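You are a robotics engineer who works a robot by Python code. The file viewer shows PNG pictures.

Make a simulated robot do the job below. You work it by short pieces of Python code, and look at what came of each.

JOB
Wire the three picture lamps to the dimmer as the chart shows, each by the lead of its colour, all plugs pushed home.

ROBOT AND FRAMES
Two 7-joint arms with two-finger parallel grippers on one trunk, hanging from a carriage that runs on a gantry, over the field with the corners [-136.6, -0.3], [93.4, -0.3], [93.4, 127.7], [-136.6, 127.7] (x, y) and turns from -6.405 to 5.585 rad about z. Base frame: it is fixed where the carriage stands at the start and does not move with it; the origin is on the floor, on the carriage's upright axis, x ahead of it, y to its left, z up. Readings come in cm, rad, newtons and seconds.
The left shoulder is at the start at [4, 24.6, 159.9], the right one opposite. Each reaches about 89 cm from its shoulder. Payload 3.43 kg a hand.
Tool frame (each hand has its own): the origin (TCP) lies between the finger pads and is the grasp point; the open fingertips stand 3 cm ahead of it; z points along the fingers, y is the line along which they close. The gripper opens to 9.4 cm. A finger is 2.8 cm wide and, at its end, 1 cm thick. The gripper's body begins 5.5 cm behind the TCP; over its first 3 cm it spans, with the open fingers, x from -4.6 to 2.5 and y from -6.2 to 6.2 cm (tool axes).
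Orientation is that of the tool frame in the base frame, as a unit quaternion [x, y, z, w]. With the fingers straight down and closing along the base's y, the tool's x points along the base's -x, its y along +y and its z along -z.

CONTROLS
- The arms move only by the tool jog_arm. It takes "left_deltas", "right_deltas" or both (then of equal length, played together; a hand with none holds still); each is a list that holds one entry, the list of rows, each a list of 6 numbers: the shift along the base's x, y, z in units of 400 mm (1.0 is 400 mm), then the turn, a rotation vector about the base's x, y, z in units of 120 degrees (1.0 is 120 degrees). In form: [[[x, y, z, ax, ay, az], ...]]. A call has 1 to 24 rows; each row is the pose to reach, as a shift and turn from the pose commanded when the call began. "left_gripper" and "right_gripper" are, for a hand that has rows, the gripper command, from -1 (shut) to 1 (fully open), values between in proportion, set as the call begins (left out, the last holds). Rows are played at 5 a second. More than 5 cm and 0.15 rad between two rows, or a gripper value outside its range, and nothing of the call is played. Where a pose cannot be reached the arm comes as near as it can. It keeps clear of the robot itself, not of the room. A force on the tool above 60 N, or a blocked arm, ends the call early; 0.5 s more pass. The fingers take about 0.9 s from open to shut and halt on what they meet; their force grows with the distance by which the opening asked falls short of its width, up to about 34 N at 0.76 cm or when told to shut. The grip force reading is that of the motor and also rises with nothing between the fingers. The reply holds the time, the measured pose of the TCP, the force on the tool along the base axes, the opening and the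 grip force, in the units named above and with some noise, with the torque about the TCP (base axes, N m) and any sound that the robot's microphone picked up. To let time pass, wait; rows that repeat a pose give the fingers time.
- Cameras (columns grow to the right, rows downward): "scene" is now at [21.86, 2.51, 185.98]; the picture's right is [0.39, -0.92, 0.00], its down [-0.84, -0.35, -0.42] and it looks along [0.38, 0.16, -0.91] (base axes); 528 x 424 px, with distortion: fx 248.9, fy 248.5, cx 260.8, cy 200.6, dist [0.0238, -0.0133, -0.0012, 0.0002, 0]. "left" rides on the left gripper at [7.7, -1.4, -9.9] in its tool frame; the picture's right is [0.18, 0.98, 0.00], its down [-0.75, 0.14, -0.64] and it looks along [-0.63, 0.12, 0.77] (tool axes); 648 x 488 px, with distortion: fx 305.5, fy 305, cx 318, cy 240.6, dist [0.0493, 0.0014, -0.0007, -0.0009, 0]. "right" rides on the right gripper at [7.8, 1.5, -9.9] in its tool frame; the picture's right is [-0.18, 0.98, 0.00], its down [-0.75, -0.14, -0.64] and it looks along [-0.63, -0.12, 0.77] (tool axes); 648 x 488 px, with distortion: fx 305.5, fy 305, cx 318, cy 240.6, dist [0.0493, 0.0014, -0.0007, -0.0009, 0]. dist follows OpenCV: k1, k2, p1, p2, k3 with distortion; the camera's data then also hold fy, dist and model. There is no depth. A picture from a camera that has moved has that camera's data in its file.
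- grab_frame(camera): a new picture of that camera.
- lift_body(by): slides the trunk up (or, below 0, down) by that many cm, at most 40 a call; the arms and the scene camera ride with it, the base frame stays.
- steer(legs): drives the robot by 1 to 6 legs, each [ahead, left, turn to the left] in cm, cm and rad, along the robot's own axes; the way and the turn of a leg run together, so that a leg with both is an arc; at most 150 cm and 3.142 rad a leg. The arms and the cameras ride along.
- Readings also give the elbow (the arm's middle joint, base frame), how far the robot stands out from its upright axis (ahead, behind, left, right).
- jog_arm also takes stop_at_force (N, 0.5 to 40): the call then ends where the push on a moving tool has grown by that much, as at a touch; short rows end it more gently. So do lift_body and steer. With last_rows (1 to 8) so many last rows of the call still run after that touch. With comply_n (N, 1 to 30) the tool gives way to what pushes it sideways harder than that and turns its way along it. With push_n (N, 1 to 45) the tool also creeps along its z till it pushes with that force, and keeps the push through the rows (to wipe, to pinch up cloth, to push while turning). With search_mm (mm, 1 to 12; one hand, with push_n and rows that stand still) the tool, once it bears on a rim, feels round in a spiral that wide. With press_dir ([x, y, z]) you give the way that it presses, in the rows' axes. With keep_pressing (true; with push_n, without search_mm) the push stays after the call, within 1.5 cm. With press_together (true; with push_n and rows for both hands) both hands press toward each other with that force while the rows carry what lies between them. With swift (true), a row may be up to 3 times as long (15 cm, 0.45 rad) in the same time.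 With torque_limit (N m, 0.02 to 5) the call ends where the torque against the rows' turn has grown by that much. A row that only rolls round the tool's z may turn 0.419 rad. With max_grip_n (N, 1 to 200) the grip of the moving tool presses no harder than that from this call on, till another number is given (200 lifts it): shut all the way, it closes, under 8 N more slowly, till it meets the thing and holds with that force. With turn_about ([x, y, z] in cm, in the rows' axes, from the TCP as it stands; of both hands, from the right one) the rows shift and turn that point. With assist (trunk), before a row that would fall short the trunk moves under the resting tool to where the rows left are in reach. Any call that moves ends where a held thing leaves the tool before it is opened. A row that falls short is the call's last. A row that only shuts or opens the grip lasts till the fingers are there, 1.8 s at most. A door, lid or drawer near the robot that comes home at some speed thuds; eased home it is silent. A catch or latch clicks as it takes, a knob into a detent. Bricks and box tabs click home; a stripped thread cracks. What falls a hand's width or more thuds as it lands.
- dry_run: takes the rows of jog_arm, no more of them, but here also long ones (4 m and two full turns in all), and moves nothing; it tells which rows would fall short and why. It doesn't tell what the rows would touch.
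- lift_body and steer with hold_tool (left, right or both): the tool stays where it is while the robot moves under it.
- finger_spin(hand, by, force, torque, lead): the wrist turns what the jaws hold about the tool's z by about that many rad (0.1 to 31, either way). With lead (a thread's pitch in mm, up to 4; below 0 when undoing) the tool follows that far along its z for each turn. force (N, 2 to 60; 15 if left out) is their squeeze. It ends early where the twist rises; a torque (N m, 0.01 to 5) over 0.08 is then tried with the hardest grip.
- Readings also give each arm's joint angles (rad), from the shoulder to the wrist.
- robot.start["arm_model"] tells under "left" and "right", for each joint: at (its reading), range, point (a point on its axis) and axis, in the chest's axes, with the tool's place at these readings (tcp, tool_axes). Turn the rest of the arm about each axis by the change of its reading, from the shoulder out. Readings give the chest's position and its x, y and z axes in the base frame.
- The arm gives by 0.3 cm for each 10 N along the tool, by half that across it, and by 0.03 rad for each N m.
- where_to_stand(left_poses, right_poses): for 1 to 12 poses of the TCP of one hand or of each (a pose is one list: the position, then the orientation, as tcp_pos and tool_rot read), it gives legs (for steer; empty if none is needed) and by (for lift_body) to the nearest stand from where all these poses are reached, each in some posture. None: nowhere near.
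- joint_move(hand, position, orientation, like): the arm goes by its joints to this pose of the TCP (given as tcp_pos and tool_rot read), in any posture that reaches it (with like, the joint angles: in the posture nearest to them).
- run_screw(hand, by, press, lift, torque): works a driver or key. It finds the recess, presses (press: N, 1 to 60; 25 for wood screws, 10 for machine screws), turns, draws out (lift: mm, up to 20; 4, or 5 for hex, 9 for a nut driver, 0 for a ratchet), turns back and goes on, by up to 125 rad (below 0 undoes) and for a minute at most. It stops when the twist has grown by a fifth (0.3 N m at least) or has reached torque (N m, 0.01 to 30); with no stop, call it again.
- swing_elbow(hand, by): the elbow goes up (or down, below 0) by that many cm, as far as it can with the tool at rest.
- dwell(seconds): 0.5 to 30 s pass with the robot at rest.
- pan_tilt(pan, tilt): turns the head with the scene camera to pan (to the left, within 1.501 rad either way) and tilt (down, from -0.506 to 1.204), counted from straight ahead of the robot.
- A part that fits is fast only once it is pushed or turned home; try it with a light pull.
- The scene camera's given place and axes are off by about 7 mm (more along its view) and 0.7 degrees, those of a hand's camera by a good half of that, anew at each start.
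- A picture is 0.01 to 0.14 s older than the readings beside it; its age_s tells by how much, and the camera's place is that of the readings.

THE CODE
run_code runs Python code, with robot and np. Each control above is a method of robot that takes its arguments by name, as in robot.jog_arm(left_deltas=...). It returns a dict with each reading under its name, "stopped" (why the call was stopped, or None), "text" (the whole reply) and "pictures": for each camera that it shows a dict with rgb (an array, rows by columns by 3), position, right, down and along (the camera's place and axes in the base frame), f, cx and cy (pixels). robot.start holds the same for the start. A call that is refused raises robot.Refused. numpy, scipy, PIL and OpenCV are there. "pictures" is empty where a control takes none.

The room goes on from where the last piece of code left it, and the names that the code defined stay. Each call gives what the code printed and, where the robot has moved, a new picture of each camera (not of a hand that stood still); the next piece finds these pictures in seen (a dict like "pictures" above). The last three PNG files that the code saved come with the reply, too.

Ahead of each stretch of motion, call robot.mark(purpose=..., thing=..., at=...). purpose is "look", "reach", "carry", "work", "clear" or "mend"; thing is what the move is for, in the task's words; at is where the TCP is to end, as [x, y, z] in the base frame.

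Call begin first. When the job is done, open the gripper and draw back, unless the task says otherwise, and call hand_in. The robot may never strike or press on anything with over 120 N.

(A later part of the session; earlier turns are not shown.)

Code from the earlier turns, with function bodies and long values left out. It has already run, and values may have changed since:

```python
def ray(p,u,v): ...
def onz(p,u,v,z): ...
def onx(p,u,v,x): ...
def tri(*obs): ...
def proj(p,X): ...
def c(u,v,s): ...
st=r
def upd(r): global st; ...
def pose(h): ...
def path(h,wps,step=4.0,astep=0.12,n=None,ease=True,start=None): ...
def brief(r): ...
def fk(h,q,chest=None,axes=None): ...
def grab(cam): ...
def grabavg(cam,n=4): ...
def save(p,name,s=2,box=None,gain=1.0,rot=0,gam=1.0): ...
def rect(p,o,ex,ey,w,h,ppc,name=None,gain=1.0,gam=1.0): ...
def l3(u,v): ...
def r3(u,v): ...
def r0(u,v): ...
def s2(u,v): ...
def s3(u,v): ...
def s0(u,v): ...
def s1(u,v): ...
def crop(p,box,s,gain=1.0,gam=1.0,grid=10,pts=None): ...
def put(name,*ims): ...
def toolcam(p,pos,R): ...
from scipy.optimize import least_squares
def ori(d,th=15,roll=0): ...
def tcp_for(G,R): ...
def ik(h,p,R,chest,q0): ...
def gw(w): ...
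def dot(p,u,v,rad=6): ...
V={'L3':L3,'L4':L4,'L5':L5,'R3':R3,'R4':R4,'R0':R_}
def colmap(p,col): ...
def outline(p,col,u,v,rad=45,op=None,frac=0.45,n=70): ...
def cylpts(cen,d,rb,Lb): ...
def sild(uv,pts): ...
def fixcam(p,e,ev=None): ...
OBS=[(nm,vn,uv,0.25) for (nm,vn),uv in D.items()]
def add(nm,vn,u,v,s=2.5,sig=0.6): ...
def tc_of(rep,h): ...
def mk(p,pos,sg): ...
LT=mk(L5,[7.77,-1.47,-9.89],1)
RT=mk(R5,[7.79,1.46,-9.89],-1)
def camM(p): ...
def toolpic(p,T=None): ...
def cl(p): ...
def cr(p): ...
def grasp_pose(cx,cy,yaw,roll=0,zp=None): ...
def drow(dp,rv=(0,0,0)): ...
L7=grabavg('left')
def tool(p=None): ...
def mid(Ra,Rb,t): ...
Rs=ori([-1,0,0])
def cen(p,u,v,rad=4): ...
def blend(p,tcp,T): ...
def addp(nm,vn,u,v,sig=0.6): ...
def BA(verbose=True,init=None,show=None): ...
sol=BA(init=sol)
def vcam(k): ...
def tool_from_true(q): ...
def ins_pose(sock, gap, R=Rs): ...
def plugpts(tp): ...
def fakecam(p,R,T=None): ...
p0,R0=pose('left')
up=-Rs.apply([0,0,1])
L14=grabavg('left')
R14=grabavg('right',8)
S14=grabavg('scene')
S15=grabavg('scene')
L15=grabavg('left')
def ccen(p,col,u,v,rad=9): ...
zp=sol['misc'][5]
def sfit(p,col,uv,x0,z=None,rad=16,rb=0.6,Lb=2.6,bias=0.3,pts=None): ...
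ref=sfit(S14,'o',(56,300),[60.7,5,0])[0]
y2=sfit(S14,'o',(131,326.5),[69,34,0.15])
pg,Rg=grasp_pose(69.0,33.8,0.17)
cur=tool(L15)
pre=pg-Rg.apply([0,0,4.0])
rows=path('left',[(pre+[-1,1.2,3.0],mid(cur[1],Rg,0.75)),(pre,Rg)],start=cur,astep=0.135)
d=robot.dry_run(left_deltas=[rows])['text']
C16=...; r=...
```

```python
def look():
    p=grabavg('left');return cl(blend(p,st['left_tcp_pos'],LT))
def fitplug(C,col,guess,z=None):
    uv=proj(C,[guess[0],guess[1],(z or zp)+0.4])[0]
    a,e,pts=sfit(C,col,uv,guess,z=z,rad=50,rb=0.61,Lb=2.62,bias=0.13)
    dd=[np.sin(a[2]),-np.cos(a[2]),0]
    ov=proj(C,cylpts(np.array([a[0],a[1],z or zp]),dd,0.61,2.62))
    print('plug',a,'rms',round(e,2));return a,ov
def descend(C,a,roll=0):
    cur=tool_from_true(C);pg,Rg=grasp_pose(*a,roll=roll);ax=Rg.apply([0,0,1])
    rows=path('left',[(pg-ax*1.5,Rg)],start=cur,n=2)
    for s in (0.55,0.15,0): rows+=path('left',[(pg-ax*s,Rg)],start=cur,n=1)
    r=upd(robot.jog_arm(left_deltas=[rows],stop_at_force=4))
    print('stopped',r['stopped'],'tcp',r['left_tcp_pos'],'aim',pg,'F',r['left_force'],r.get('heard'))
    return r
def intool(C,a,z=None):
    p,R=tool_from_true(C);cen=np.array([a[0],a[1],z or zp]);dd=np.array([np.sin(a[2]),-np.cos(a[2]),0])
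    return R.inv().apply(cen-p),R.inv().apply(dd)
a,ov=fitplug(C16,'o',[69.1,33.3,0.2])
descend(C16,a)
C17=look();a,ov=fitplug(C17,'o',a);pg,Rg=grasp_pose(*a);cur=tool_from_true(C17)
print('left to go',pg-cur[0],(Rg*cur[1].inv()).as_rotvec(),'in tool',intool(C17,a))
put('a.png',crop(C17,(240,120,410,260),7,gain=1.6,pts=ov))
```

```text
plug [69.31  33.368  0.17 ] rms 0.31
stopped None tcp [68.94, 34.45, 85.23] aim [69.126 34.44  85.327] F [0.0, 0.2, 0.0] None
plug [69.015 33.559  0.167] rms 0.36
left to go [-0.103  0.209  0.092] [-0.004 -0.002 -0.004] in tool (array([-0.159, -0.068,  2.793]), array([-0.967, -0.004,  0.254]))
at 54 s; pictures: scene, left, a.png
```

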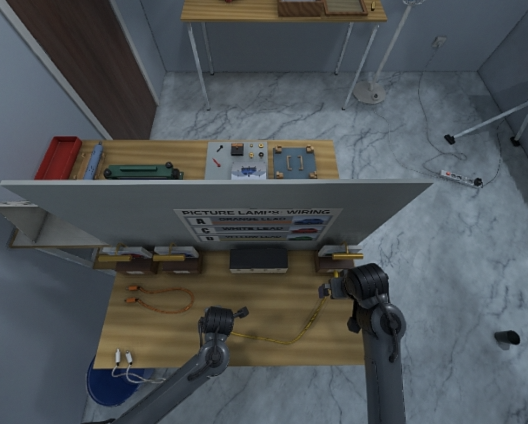

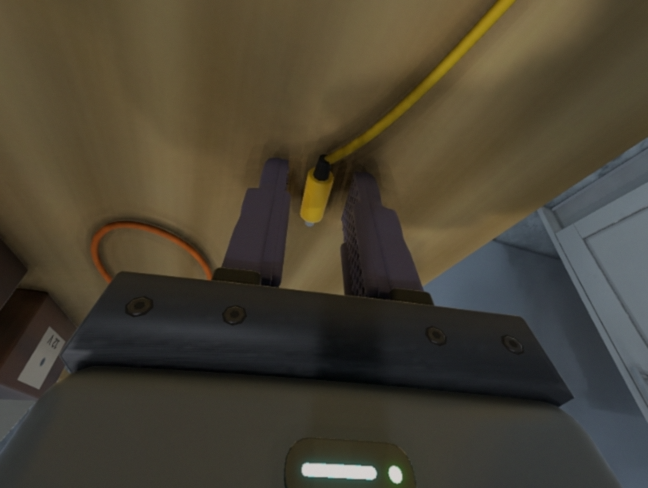

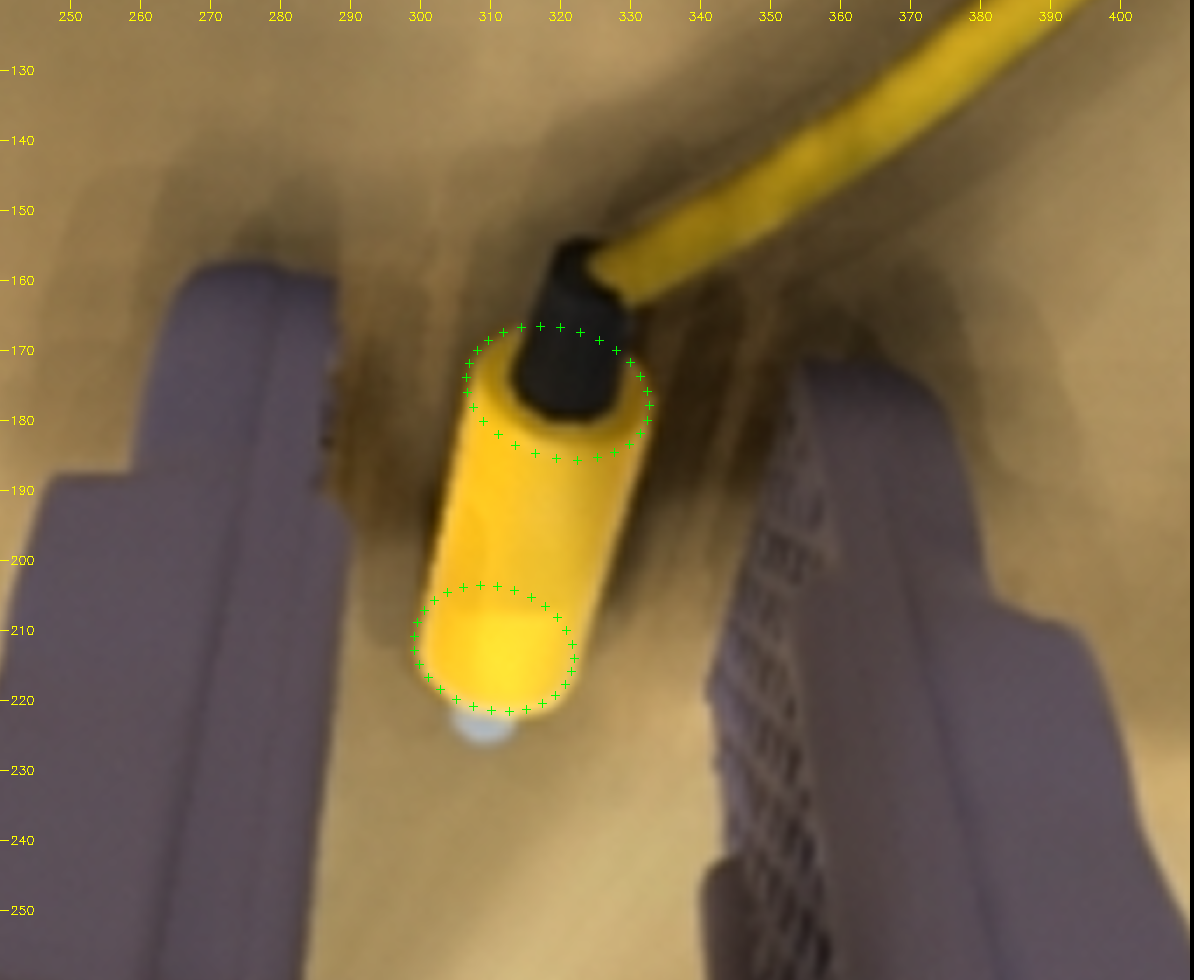

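```python
r=upd(robot.jog_arm(left_deltas=[[drow([-0.07,0.14,0.03])]*4],left_gripper=-1));brief(r)
C18=look();print(tool_from_true(C18)[0])
put('a.png',crop(L7,(280,140,360,240),8,gain=1.6),crop(C18,(280,140,360,240),8,gain=1.6))
cur=tool_from_true(C18)
sk=sol['xD'];pp=ins_pose(sk,0.6)
wps=[(cur[0]+[0,0.2,3.0],cur[1]),([65.5,41,93],mid(cur[1],Rs,0.45)),([61.5,52,92.5],mid(cur[1],Rs,0.93)),(pp+[2.3,0,0.4],Rs)]
rows=path('left',wps,start=cur,step=3.3,astep=0.135)+path('left',[(pp+[1.2,0,0],Rs)],start=cur,n=1)
print(len(rows),robot.dry_run(left_deltas=[rows])['text'])
```

```text
stopped : None | time_s : 55.1 | left_tcp_pos : [68.87, 34.32, 85.37] | left_tool_rot : [0.639, 0.759, -0.084, 0.096] | left_force : [-0.2, 0.5, 0.0] | left_mean force : [-0.23, 0.09, 0.01] | left_ft_torque : [-0.02, 0.0, 0.01] | left_grip_width : 1.08 | left_finger_force : 34.3 | left_joint angles : [-0.169, 0.304, -0.902, 1.625, 0.824, -1.482, 1.862] | left_elbow : [92.15, 17.8, 115.99] | right_tcp_pos : [60.86, 73.24, 100.3] | right_tool_rot : [1.0, -0.001, -0.001, 0.001] | right_force : [0.0, -1.0, 0.0] | right_mean force : [-0.34, 0.07, 0.07] | right_ft_torque : [0.02, 0.01, 0.03] | right_grip_width : 9.41 | right_finger_force : 0.1 | right_joint angles : [-0.335, -0.101, 0.089, 2.089, -0.361, -1.758, 0.239] | right_elbow : [96.34, 71.75, 116.14] | left joints allow a turn about the tool's z of : [6.283, -2.094] | trunk travel left (down, up) : [-64.2, 13.9] | robot x, y, heading : [92.26, 50.05, 3.137] | stands out : [36.2, 10.5, 40.3, 30.9] | chest position : [92.21, 50.09, 148.99] | head pan, tilt : [-0.002, 1.098] | 
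[68.872 34.295 85.364]
17 every row is in reach
at 55 s; pictures: scene, left, a.png
```

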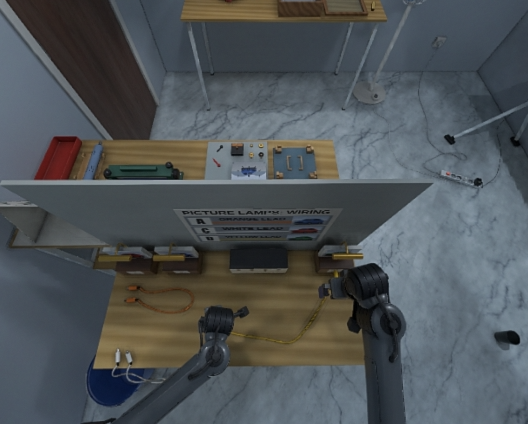

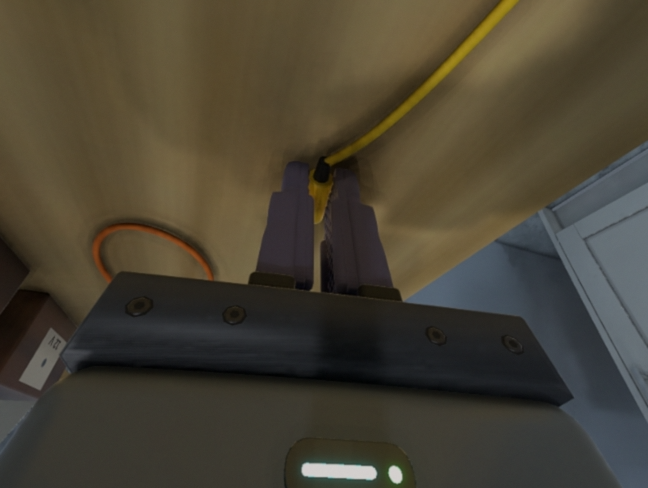

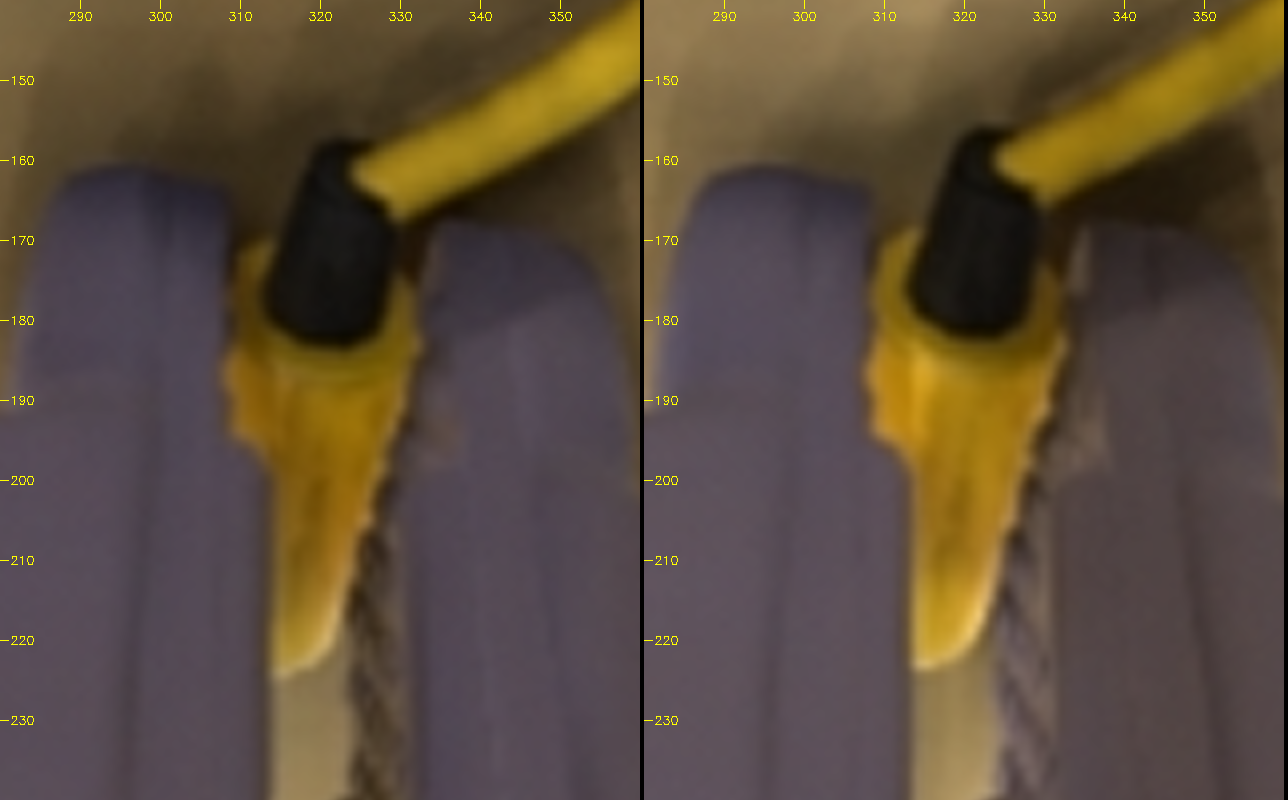

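```python
held={'zg':2.86,'front':1.58};BAR=0.93
pp=ins_pose(sk,0.8)
wps=[(cur[0]+[0,0.2,3.0],cur[1]),([65.5,41,93],mid(cur[1],Rs,0.45)),([61.5,52,92.5],mid(cur[1],Rs,0.93)),(pp+[2.0,0,0.3],Rs)]
rows=path('left',wps,start=cur,step=3.3,astep=0.135)+path('left',[(pp+[0.7,0,0],Rs)],start=cur,n=1)+path('left',[(pp,Rs)],start=cur,n=1)
robot.mark(purpose="carry",thing="yellow lead's second plug to dimmer socket D",at=[float(x) for x in pp])
r=upd(robot.jog_arm(left_deltas=[rows]));brief(r)
C19=look();R19=grabavg('right',8);Rc=cr(blend(R19,st['right_tcp_pos'],RT))
G,d,tip=plugpts(tool_from_true(C19));print('tip',tip,d)
put('a.png',crop(R19,(490,100,630,210),10,gain=2.0,pts=proj(Rc,[tip,sk,sol['xC'],G+d*held['front']])))
put('b.png',crop(C19,(170,110,620,320),3.5,gain=1.6,pts=proj(C19,[tip]+[sol['x'+k] for k in('A','B','C','D','dBFL','dBFR','dTFL','dTFR')])))
```

```text
stopped : None | time_s : 59.0 | left_tcp_pos : [56.35, 56.88, 89.15] | left_tool_rot : [0.991, -0.002, -0.131, -0.002] | left_force : [-0.1, -1.3, 0.0] | left_ft_torque : [0.0, 0.01, 0.03] | left_grip_width : 1.08 | left_finger_force : 33.9 | left_joint angles : [0.211, 0.045, -1.096, 1.354, 0.077, -1.286, 1.023] | left_elbow : [79.49, 26.56, 115.82] | right_tcp_pos : [60.85, 73.25, 100.3] | right_tool_rot : [1.0, -0.001, -0.001, 0.001] | right_force : [-0.3, 0.3, 0.8] | right_ft_torque : [0.03, 0.02, 0.01] | right_grip_width : 9.41 | right_finger_force : 0.0 | right_joint angles : [-0.335, -0.101, 0.089, 2.089, -0.361, -1.758, 0.239] | right_elbow : [96.34, 71.75, 116.14] | left joints allow a turn about the tool's z of : [6.283, -1.571] | trunk travel left (down, up) : [-64.2, 13.9] | robot x, y, heading : [92.26, 50.05, 3.137] | stands out : [38.9, 10.5, 31.7, 30.9] | chest position : [92.21, 50.1, 148.99]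 | head pan, tilt : [-0.002, 1.1] | 
tip [53.045 56.831 86.376] [-1.     0.005 -0.   ]
at 59 s; pictures: scene, left, a.png, b.png
```

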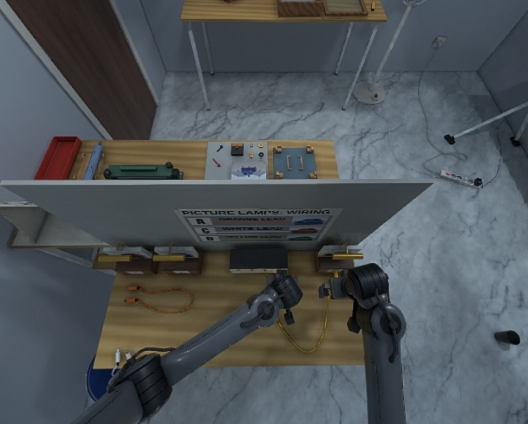

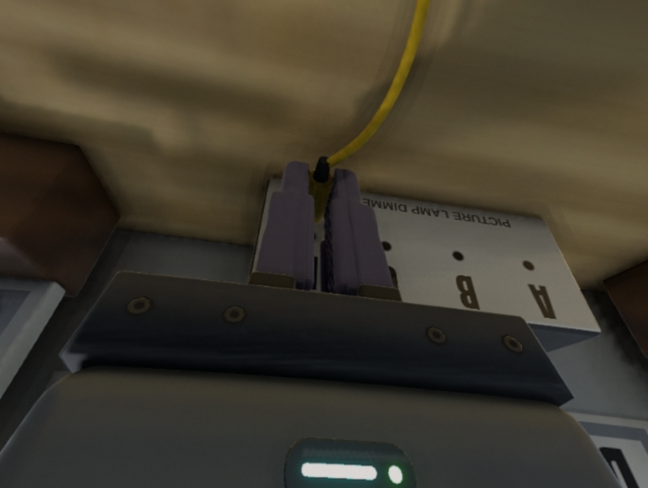

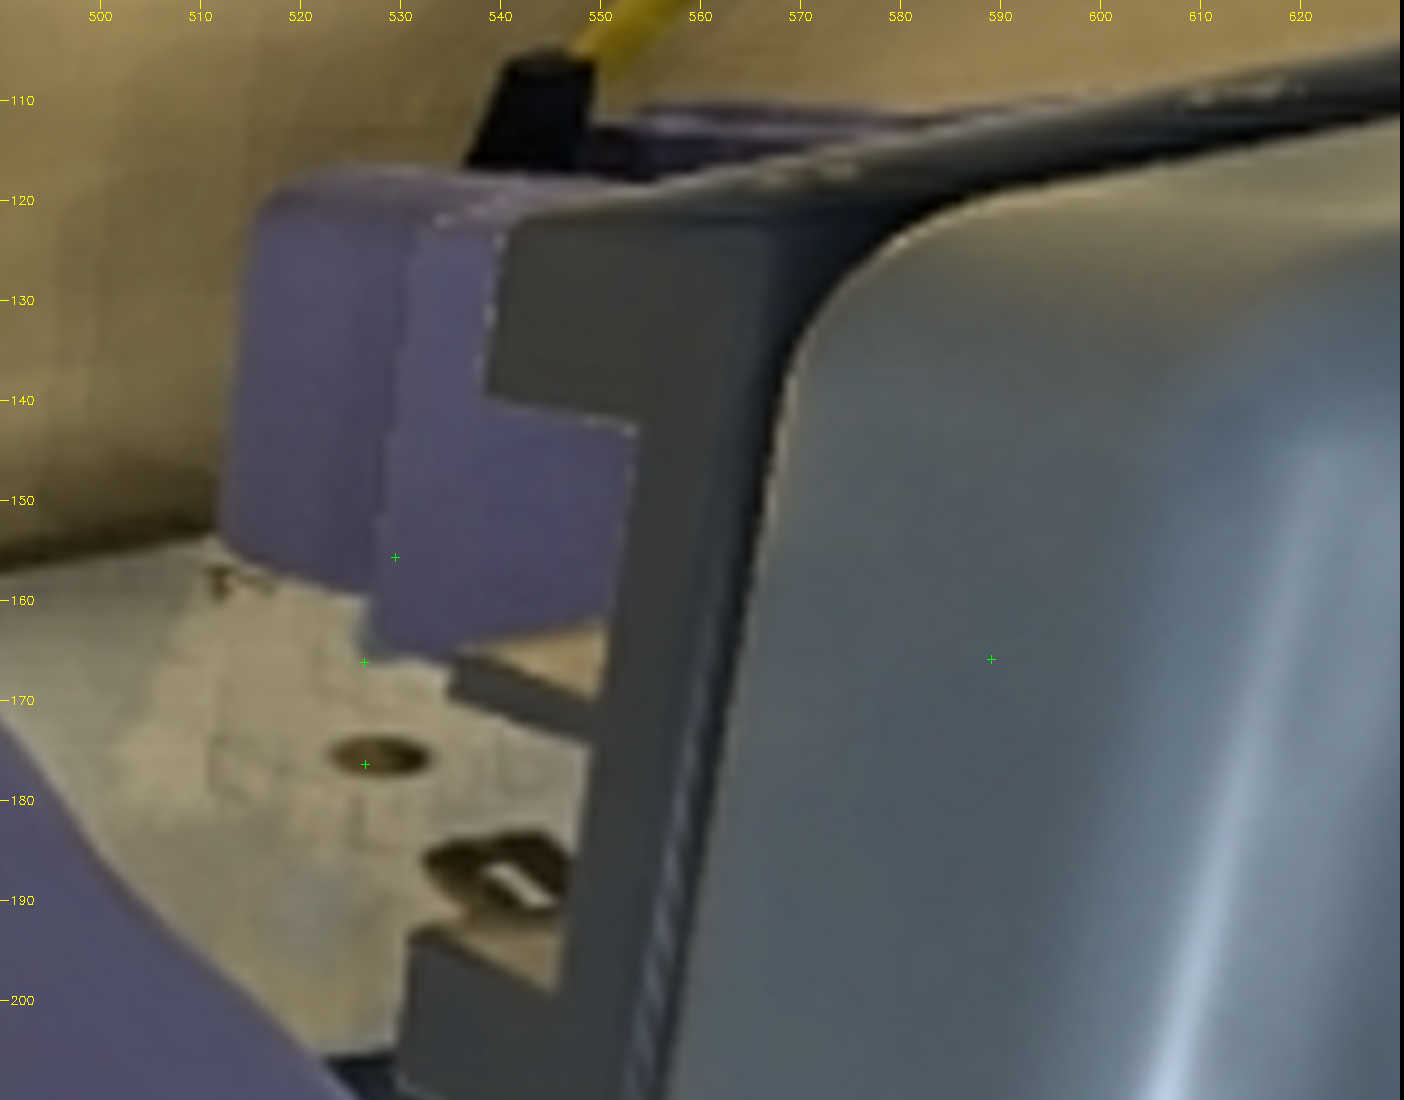

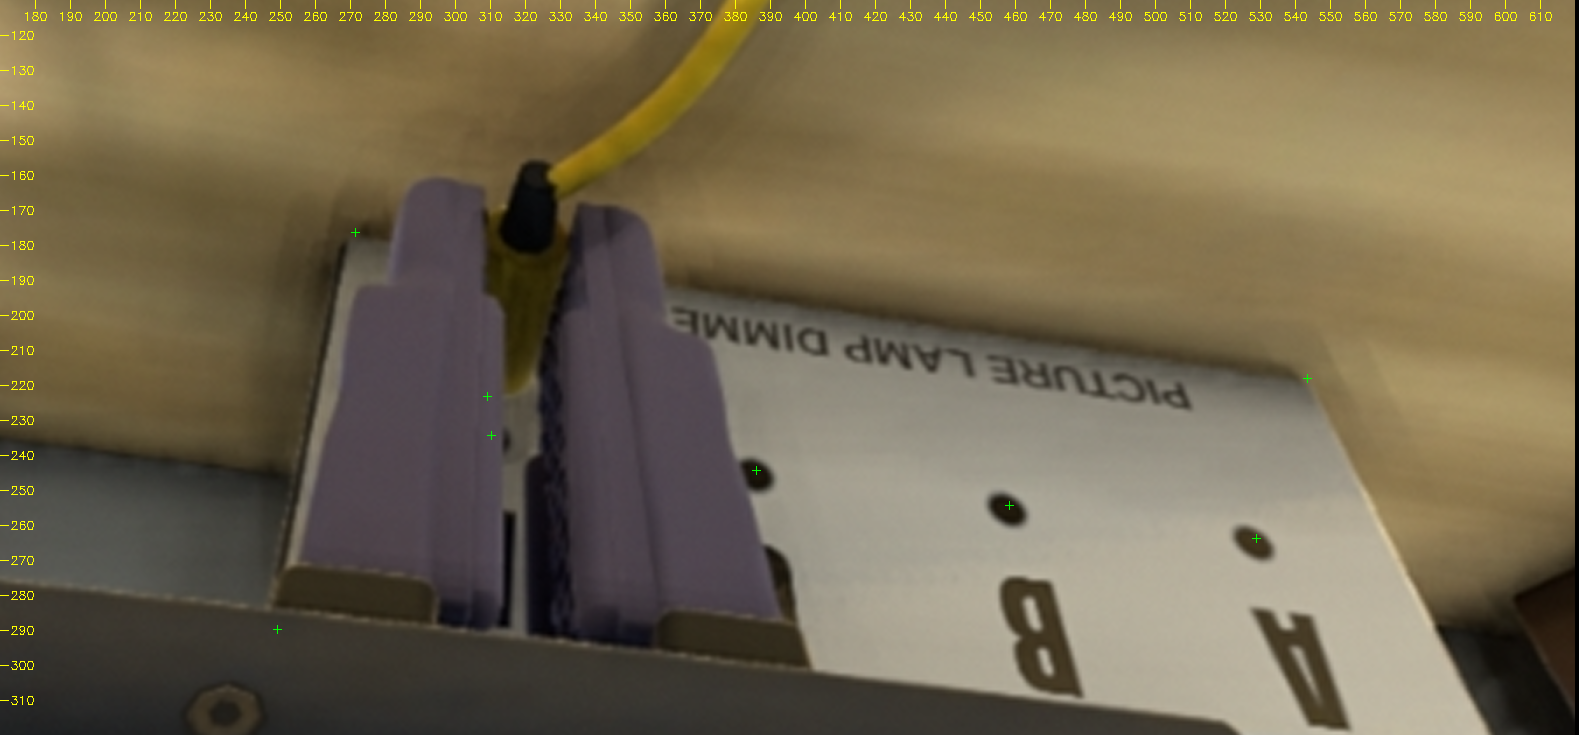

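```python
def refine(C,obs):
    X=np.array([sol['x'+n] if isinstance(n,str) else n for n,_,_ in obs]);uv=np.array([o[1] for o in obs]);sg=np.array([o[2] for o in obs])[:,None]
    f=lambda e:np.concatenate([((proj(fixcam(C,np.zeros(6),e),X)-uv)/sg).ravel(),e[:3]/0.1,e[3:]/0.002])
    s=least_squares(f,np.zeros(6),x_scale=[.1]*3+[.002]*3);Q=fixcam(C,np.zeros(6),s.x)
    print('refine',s.x,'res',(proj(Q,X)-uv).ravel());return Q
def dots(C,names,rad=11): return [(n,dot(C,*proj(C,sol['x'+n])[0],rad=rad),0.4) for n in names]
Q=refine(C19,dots(C19,'AB'))
def push(Q,sk,extra=0.5,dz=0.0,dy=0.0):
    G,d,tip=plugpts(tool_from_true(Q));gap=tip[0]-sol['face'][0];ey,ez=sk[1]-tip[1]+dy,sk[2]-tip[2]+dz
    print('tip',tip,'d',d,'gap',gap,'ey,ez',ey,ez)
    ss=[gap*0.35,gap*0.7,gap-0.05]+[gap+s for s in (0.18,0.42,0.66,0.9,0.9+extra*0.55,0.9+extra,0.9+extra,0.9+extra)]
    rows=[drow([-s,ey,ez]) for s in ss]
    x0=st['left_tcp_pos'][0]
    r=upd(robot.jog_arm(left_deltas=[rows],stop_at_force=20))
    print('stopped',r['stopped'],'tcp',r['left_tcp_pos'],'went',round(x0-r['left_tcp_pos'][0],2),'F',r['left_force'],r.get('left_mean force'),'heard',r.get('heard'),'w',r['left_grip_width'])
    return r
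robot.mark(purpose="work",thing="push the yellow plug home in socket D",at=[54.5,56.6,89.15])
r=push(Q,sk,dy=0.02)
C20=look();Q=refine(C20,dots(C20,'AB'));print('tip',plugpts(tool_from_true(Q))[2])
put('b.png',crop(C20,(170,110,620,320),3.5,gain=1.6))
```

```text
refine [ 0.051 -0.025 -0.052  0.    -0.001  0.   ] res [-0.009 -0.071  0.043  0.004]
tip [53.102 56.803 86.317] d [-1.     0.005 -0.001] gap 1.042679216531674 ey,ez -0.17979929862375202 0.0754921863250928
stopped None tcp [54.62, 56.6, 89.17] went 1.73 F [14.5, -1.6, 1.3] [13.58, -1.4, 2.58] heard snap w 1.07
refine [ 0.009 -0.059 -0.006 -0.    -0.     0.   ] res [-0.124  0.007  0.178 -0.009]
tip [51.28  56.629 86.411]
at 61 s; pictures: scene, left, b.png
```

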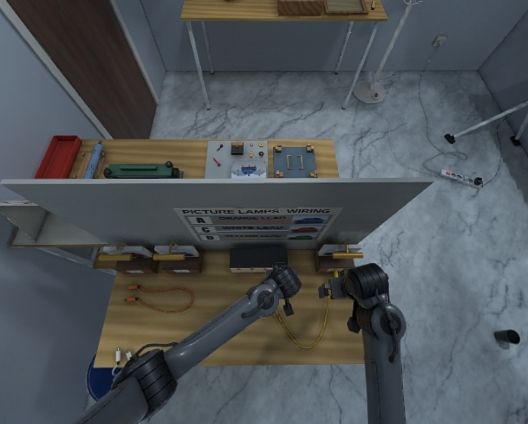

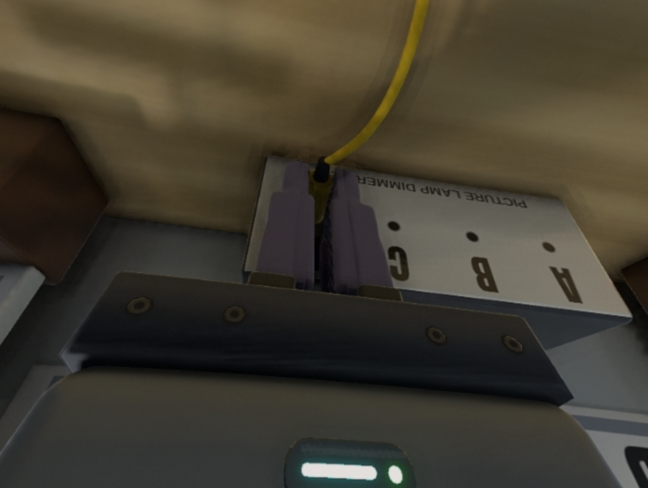

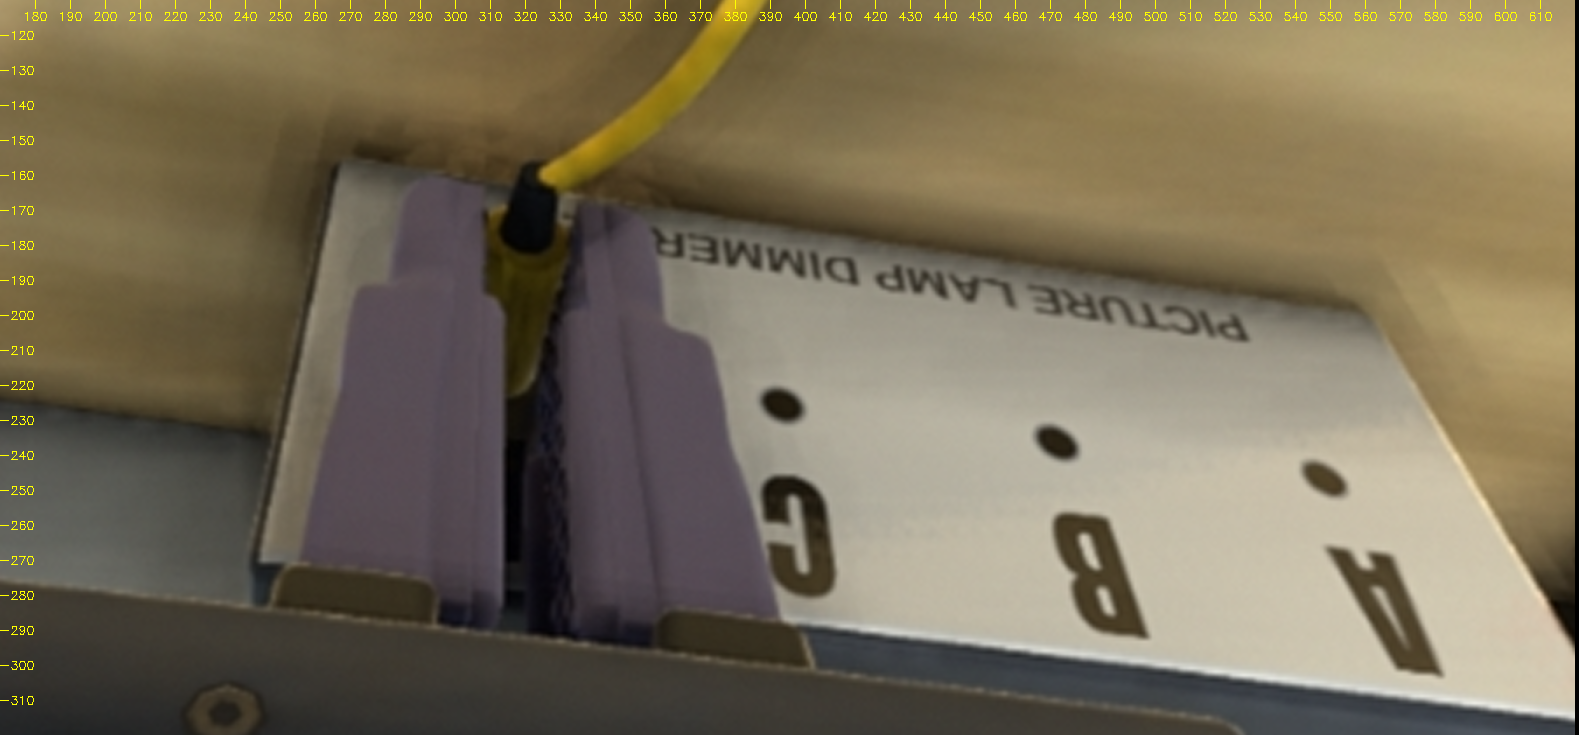

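```python
def pull(F):
    s=F/21.0+0.13
    rows=[drow([k,0,0]) for k in (s*0.5,s*0.85,s,s,s)]
    r=upd(robot.jog_arm(left_deltas=[rows]))
    print('pull: stopped',r['stopped'],'tcp',r['left_tcp_pos'],'F',r['left_force'],r.get('left_mean force'),'heard',r.get('heard'));return r
robot.mark(purpose="work",thing="light pull on the yellow plug in D",at=[54.7,56.6,89.17])
r=pull(13.6)
C21=look();Q=refine(C21,dots(C21,'ABC'));print('tip',plugpts(tool_from_true(Q))[2])
Ls=[(vcam('L3'),c(737,584,2.5)),(vcam('L3'),c(735,634,2.5)),(cl(V['L15']),(580,391.5)),(cl(V['L15']),(585,416)),(vcam('L4'),c(1440,936,2.5)),(vcam('R3'),c(650,608,2.5)),(vcam('R3'),c(655,655,2.5))]
def f(a):
    out=[]
    for C,uv in Ls:
        o,d=ray(C,*uv);n=np.array([-d[2],d[0]]);n/=np.linalg.norm(n);out.append(abs(n@(a[:2]-o[[0,2]]))-a[2])
    return out
s=least_squares(f,[50.3,100.5,0.8]);print('tube x,z,r',s.x,s.fun)
```

```text
pull: stopped None tcp [54.65, 56.59, 89.14] F [-1.4, 1.9, -3.4] [0.08, 0.96, -2.68] heard None
refine [-0.083 -0.005 -0.017  0.     0.    -0.001] res [-0.161 -0.03   0.059  0.036  0.096  0.023]
tip [51.274 56.609 86.397]
tube x,z,r [ 50.593 100.63    0.842] [-0.008  0.084 -0.101 -0.069  0.063  0.046 -0.015]
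at 63 s; pictures: scene
```

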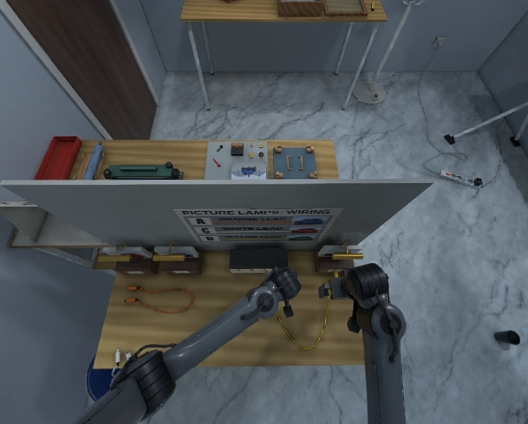

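```python
def leave(wps,w=2.8,step=3.8,astep=0.135,cur=None,neutral=(-0.06,0,0)):
    cur=cur or pose('left');up=-cur[1].apply([0,0,1])
    rows=[drow(neutral)]*2+path('left',[cur[0]+up*2.6]+wps,start=cur,step=step,astep=astep)
    d=robot.dry_run(left_deltas=[rows])['text'] if len(rows)<=24 else 'too long';print(len(rows),d)
    return rows,'every row' in d
cur=tool_from_true(Q)
o1=sol['po1'];pg,Rg=grasp_pose(*o1,roll=-3);pre=pg-Rg.apply([0,0,4.0])+[0.3,0,0];print(pg,pre,Rg.apply([0,0,1]))
rows,ok=leave([([58,53,95],cur[1]),([62,32,96],mid(cur[1],Rg,0.5)),([60,13,93.5],mid(cur[1],Rg,0.97)),(pre,Rg)],cur=cur)
if ok:
    robot.mark(purpose="clear",thing="yellow plug in socket D",at=[58,53,95])
    robot.mark(purpose="reach",thing="orange lead's first plug",at=[float(x) for x in pg])
    r=upd(robot.jog_arm(left_deltas=[rows],left_gripper=gw(2.7)));brief(r)
    C22=look();a,ov=fitplug(C22,'o',o1)
    put('a.png',crop(C22,(150,80,450,300),4,gain=1.6,pts=ov))
    S22=grabavg('scene');R22=grabavg('right');put('b.png',crop(S22,(80,230,370,410),5,gain=1.5))
    put('c.png',crop(R22,(470,100,630,210),8,gain=2.0))
```

```text
[56.825  6.428 85.323] [57.267  7.473 89.182] [-0.036 -0.261 -0.965]
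19 every row is in reach
stopped : None | time_s : 67.4 | left_tcp_pos : [57.4, 7.61, 89.34] | left_tool_rot : [0.678, 0.723, -0.107, 0.082] | left_force : [0.0, 0.7, 0.4] | left_ft_torque : [-0.02, -0.03, -0.01] | left_grip_width : 2.71 | left_finger_force : 0.0 | left_joint angles : [-0.209, 0.168, 0.106, 1.607, 0.382, -1.351, 1.196] | left_elbow : [92.04, 19.56, 115.52] | right_tcp_pos : [60.84, 73.26, 100.25] | right_tool_rot : [1.0, -0.001, -0.001, 0.001] | right_force : [-0.1, -0.1, -0.3] | right_ft_torque : [0.0, 0.01, 0.02] | right_grip_width : 9.41 | right_finger_force : 0.0 | right_joint angles : [-0.335, -0.099, 0.089, 2.089, -0.361, -1.756, 0.239] | right_elbow : [96.34, 71.75, 116.14] | left joints allow a turn about the tool's z of : [6.283, -1.92] | trunk travel left (down, up) : [-64.2, 13.9] | robot x, y, heading : [92.27, 50.05, 3.137] | stands out : [39.7, 10.5, 45.5, 30.9] | chest position : [92.22, 50.03, 148.86] | head pan, tilt : [-0.002, 1.1] | 
plug [56.803  5.518  0.038] rms 0.55
at 67 s; pictures: scene, left, a.png, b.png, c.png
```

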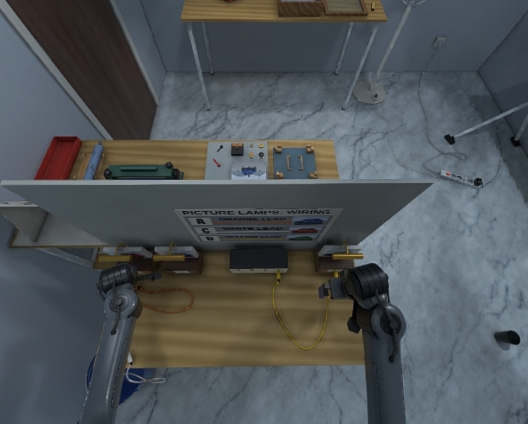

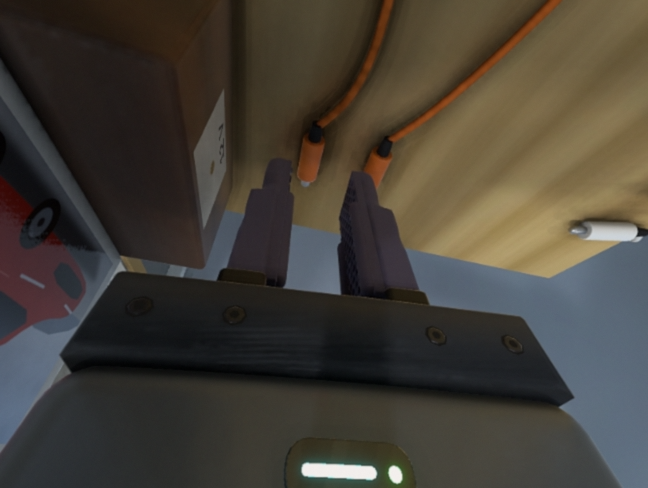

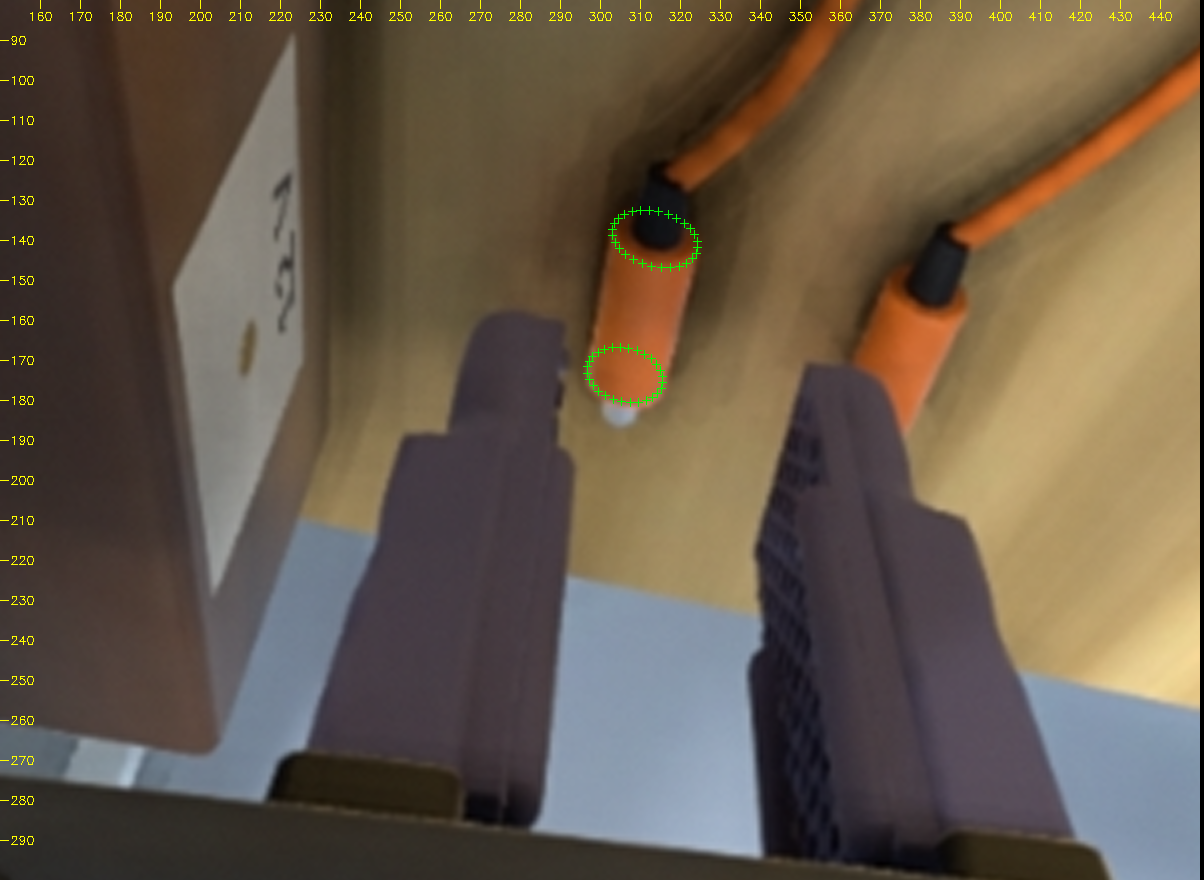

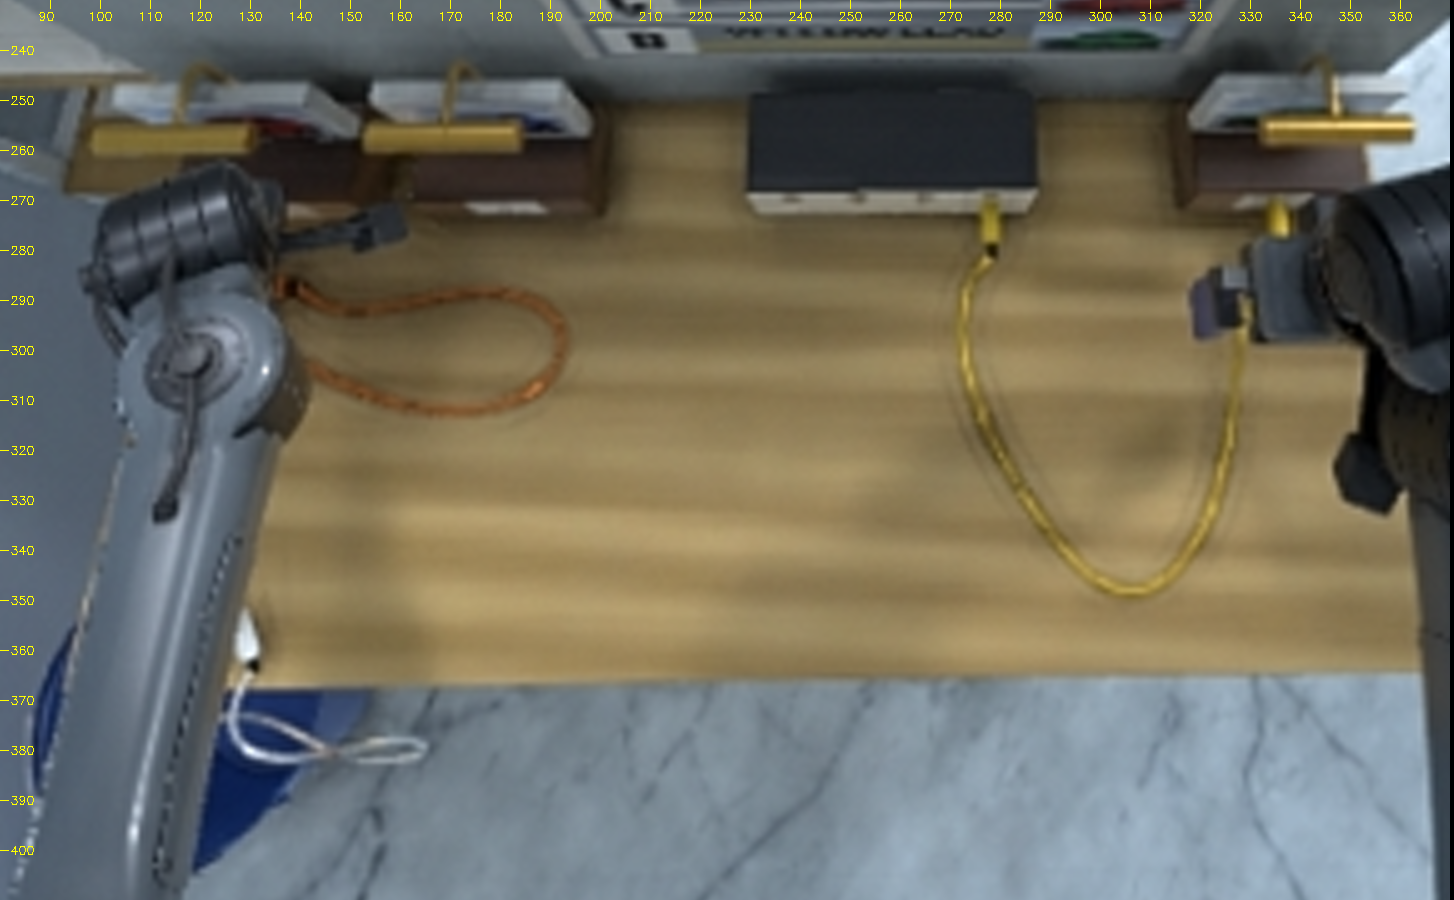

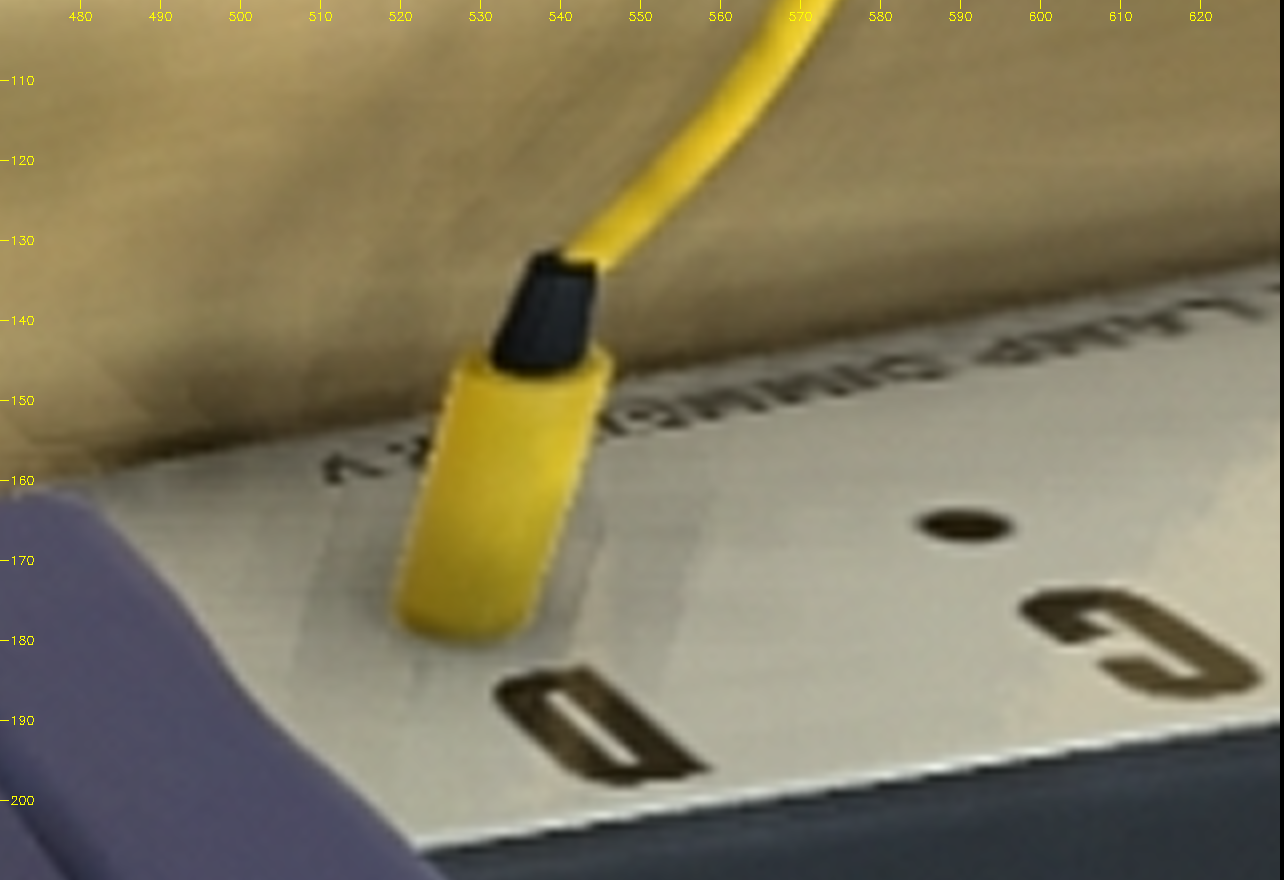

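```python
def descend(C,a,roll=0,dz=0.0):
    cur=tool_from_true(C);pg,Rg=grasp_pose(*a,roll=roll);ax=Rg.apply([0,0,1]);pg=pg+[0,0,dz]
    rows=path('left',[(pg-ax*1.5,Rg)],start=cur,n=2)
    for s in (0.55,0.15,0): rows+=path('left',[(pg-ax*s,Rg)],start=cur,n=1)
    r=upd(robot.jog_arm(left_deltas=[rows],stop_at_force=4))
    print('stopped',r['stopped'],'tcp',r['left_tcp_pos'],'aim',pg,'F',r['left_force'],r.get('heard'),r['stands out'])
    return r
descend(C22,a,roll=-3,dz=0.04)
C23=look();a,ov=fitplug(C23,'o',a);pg,Rg=grasp_pose(*a,roll=-3);cur=tool_from_true(C23)
print('left to go',pg-cur[0],(Rg*cur[1].inv()).as_rotvec(),'in tool',intool(C23,a))
put('a.png',crop(C23,(240,120,410,260),7,gain=1.6,pts=ov))
```

```text
stopped stopped in row 5 (left hand): the force on the tool changed by as much as was asked; the commanded pose now lies on the row's line, as far along as the tool got tcp [56.91, 6.37, 85.42] aim [56.905  6.61  85.363] F [-0.2, 0.6, 1.3] None [40.0, 10.5, 46.7, 30.9]
plug [56.759  5.243  0.024] rms 0.56
left to go [-0.002 -0.023 -0.108] [-0.003  0.002 -0.017] in tool (array([-0.339, -0.021,  3.05 ]), array([-0.966, -0.017,  0.257]))
at 70 s; pictures: scene, left, a.png
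```

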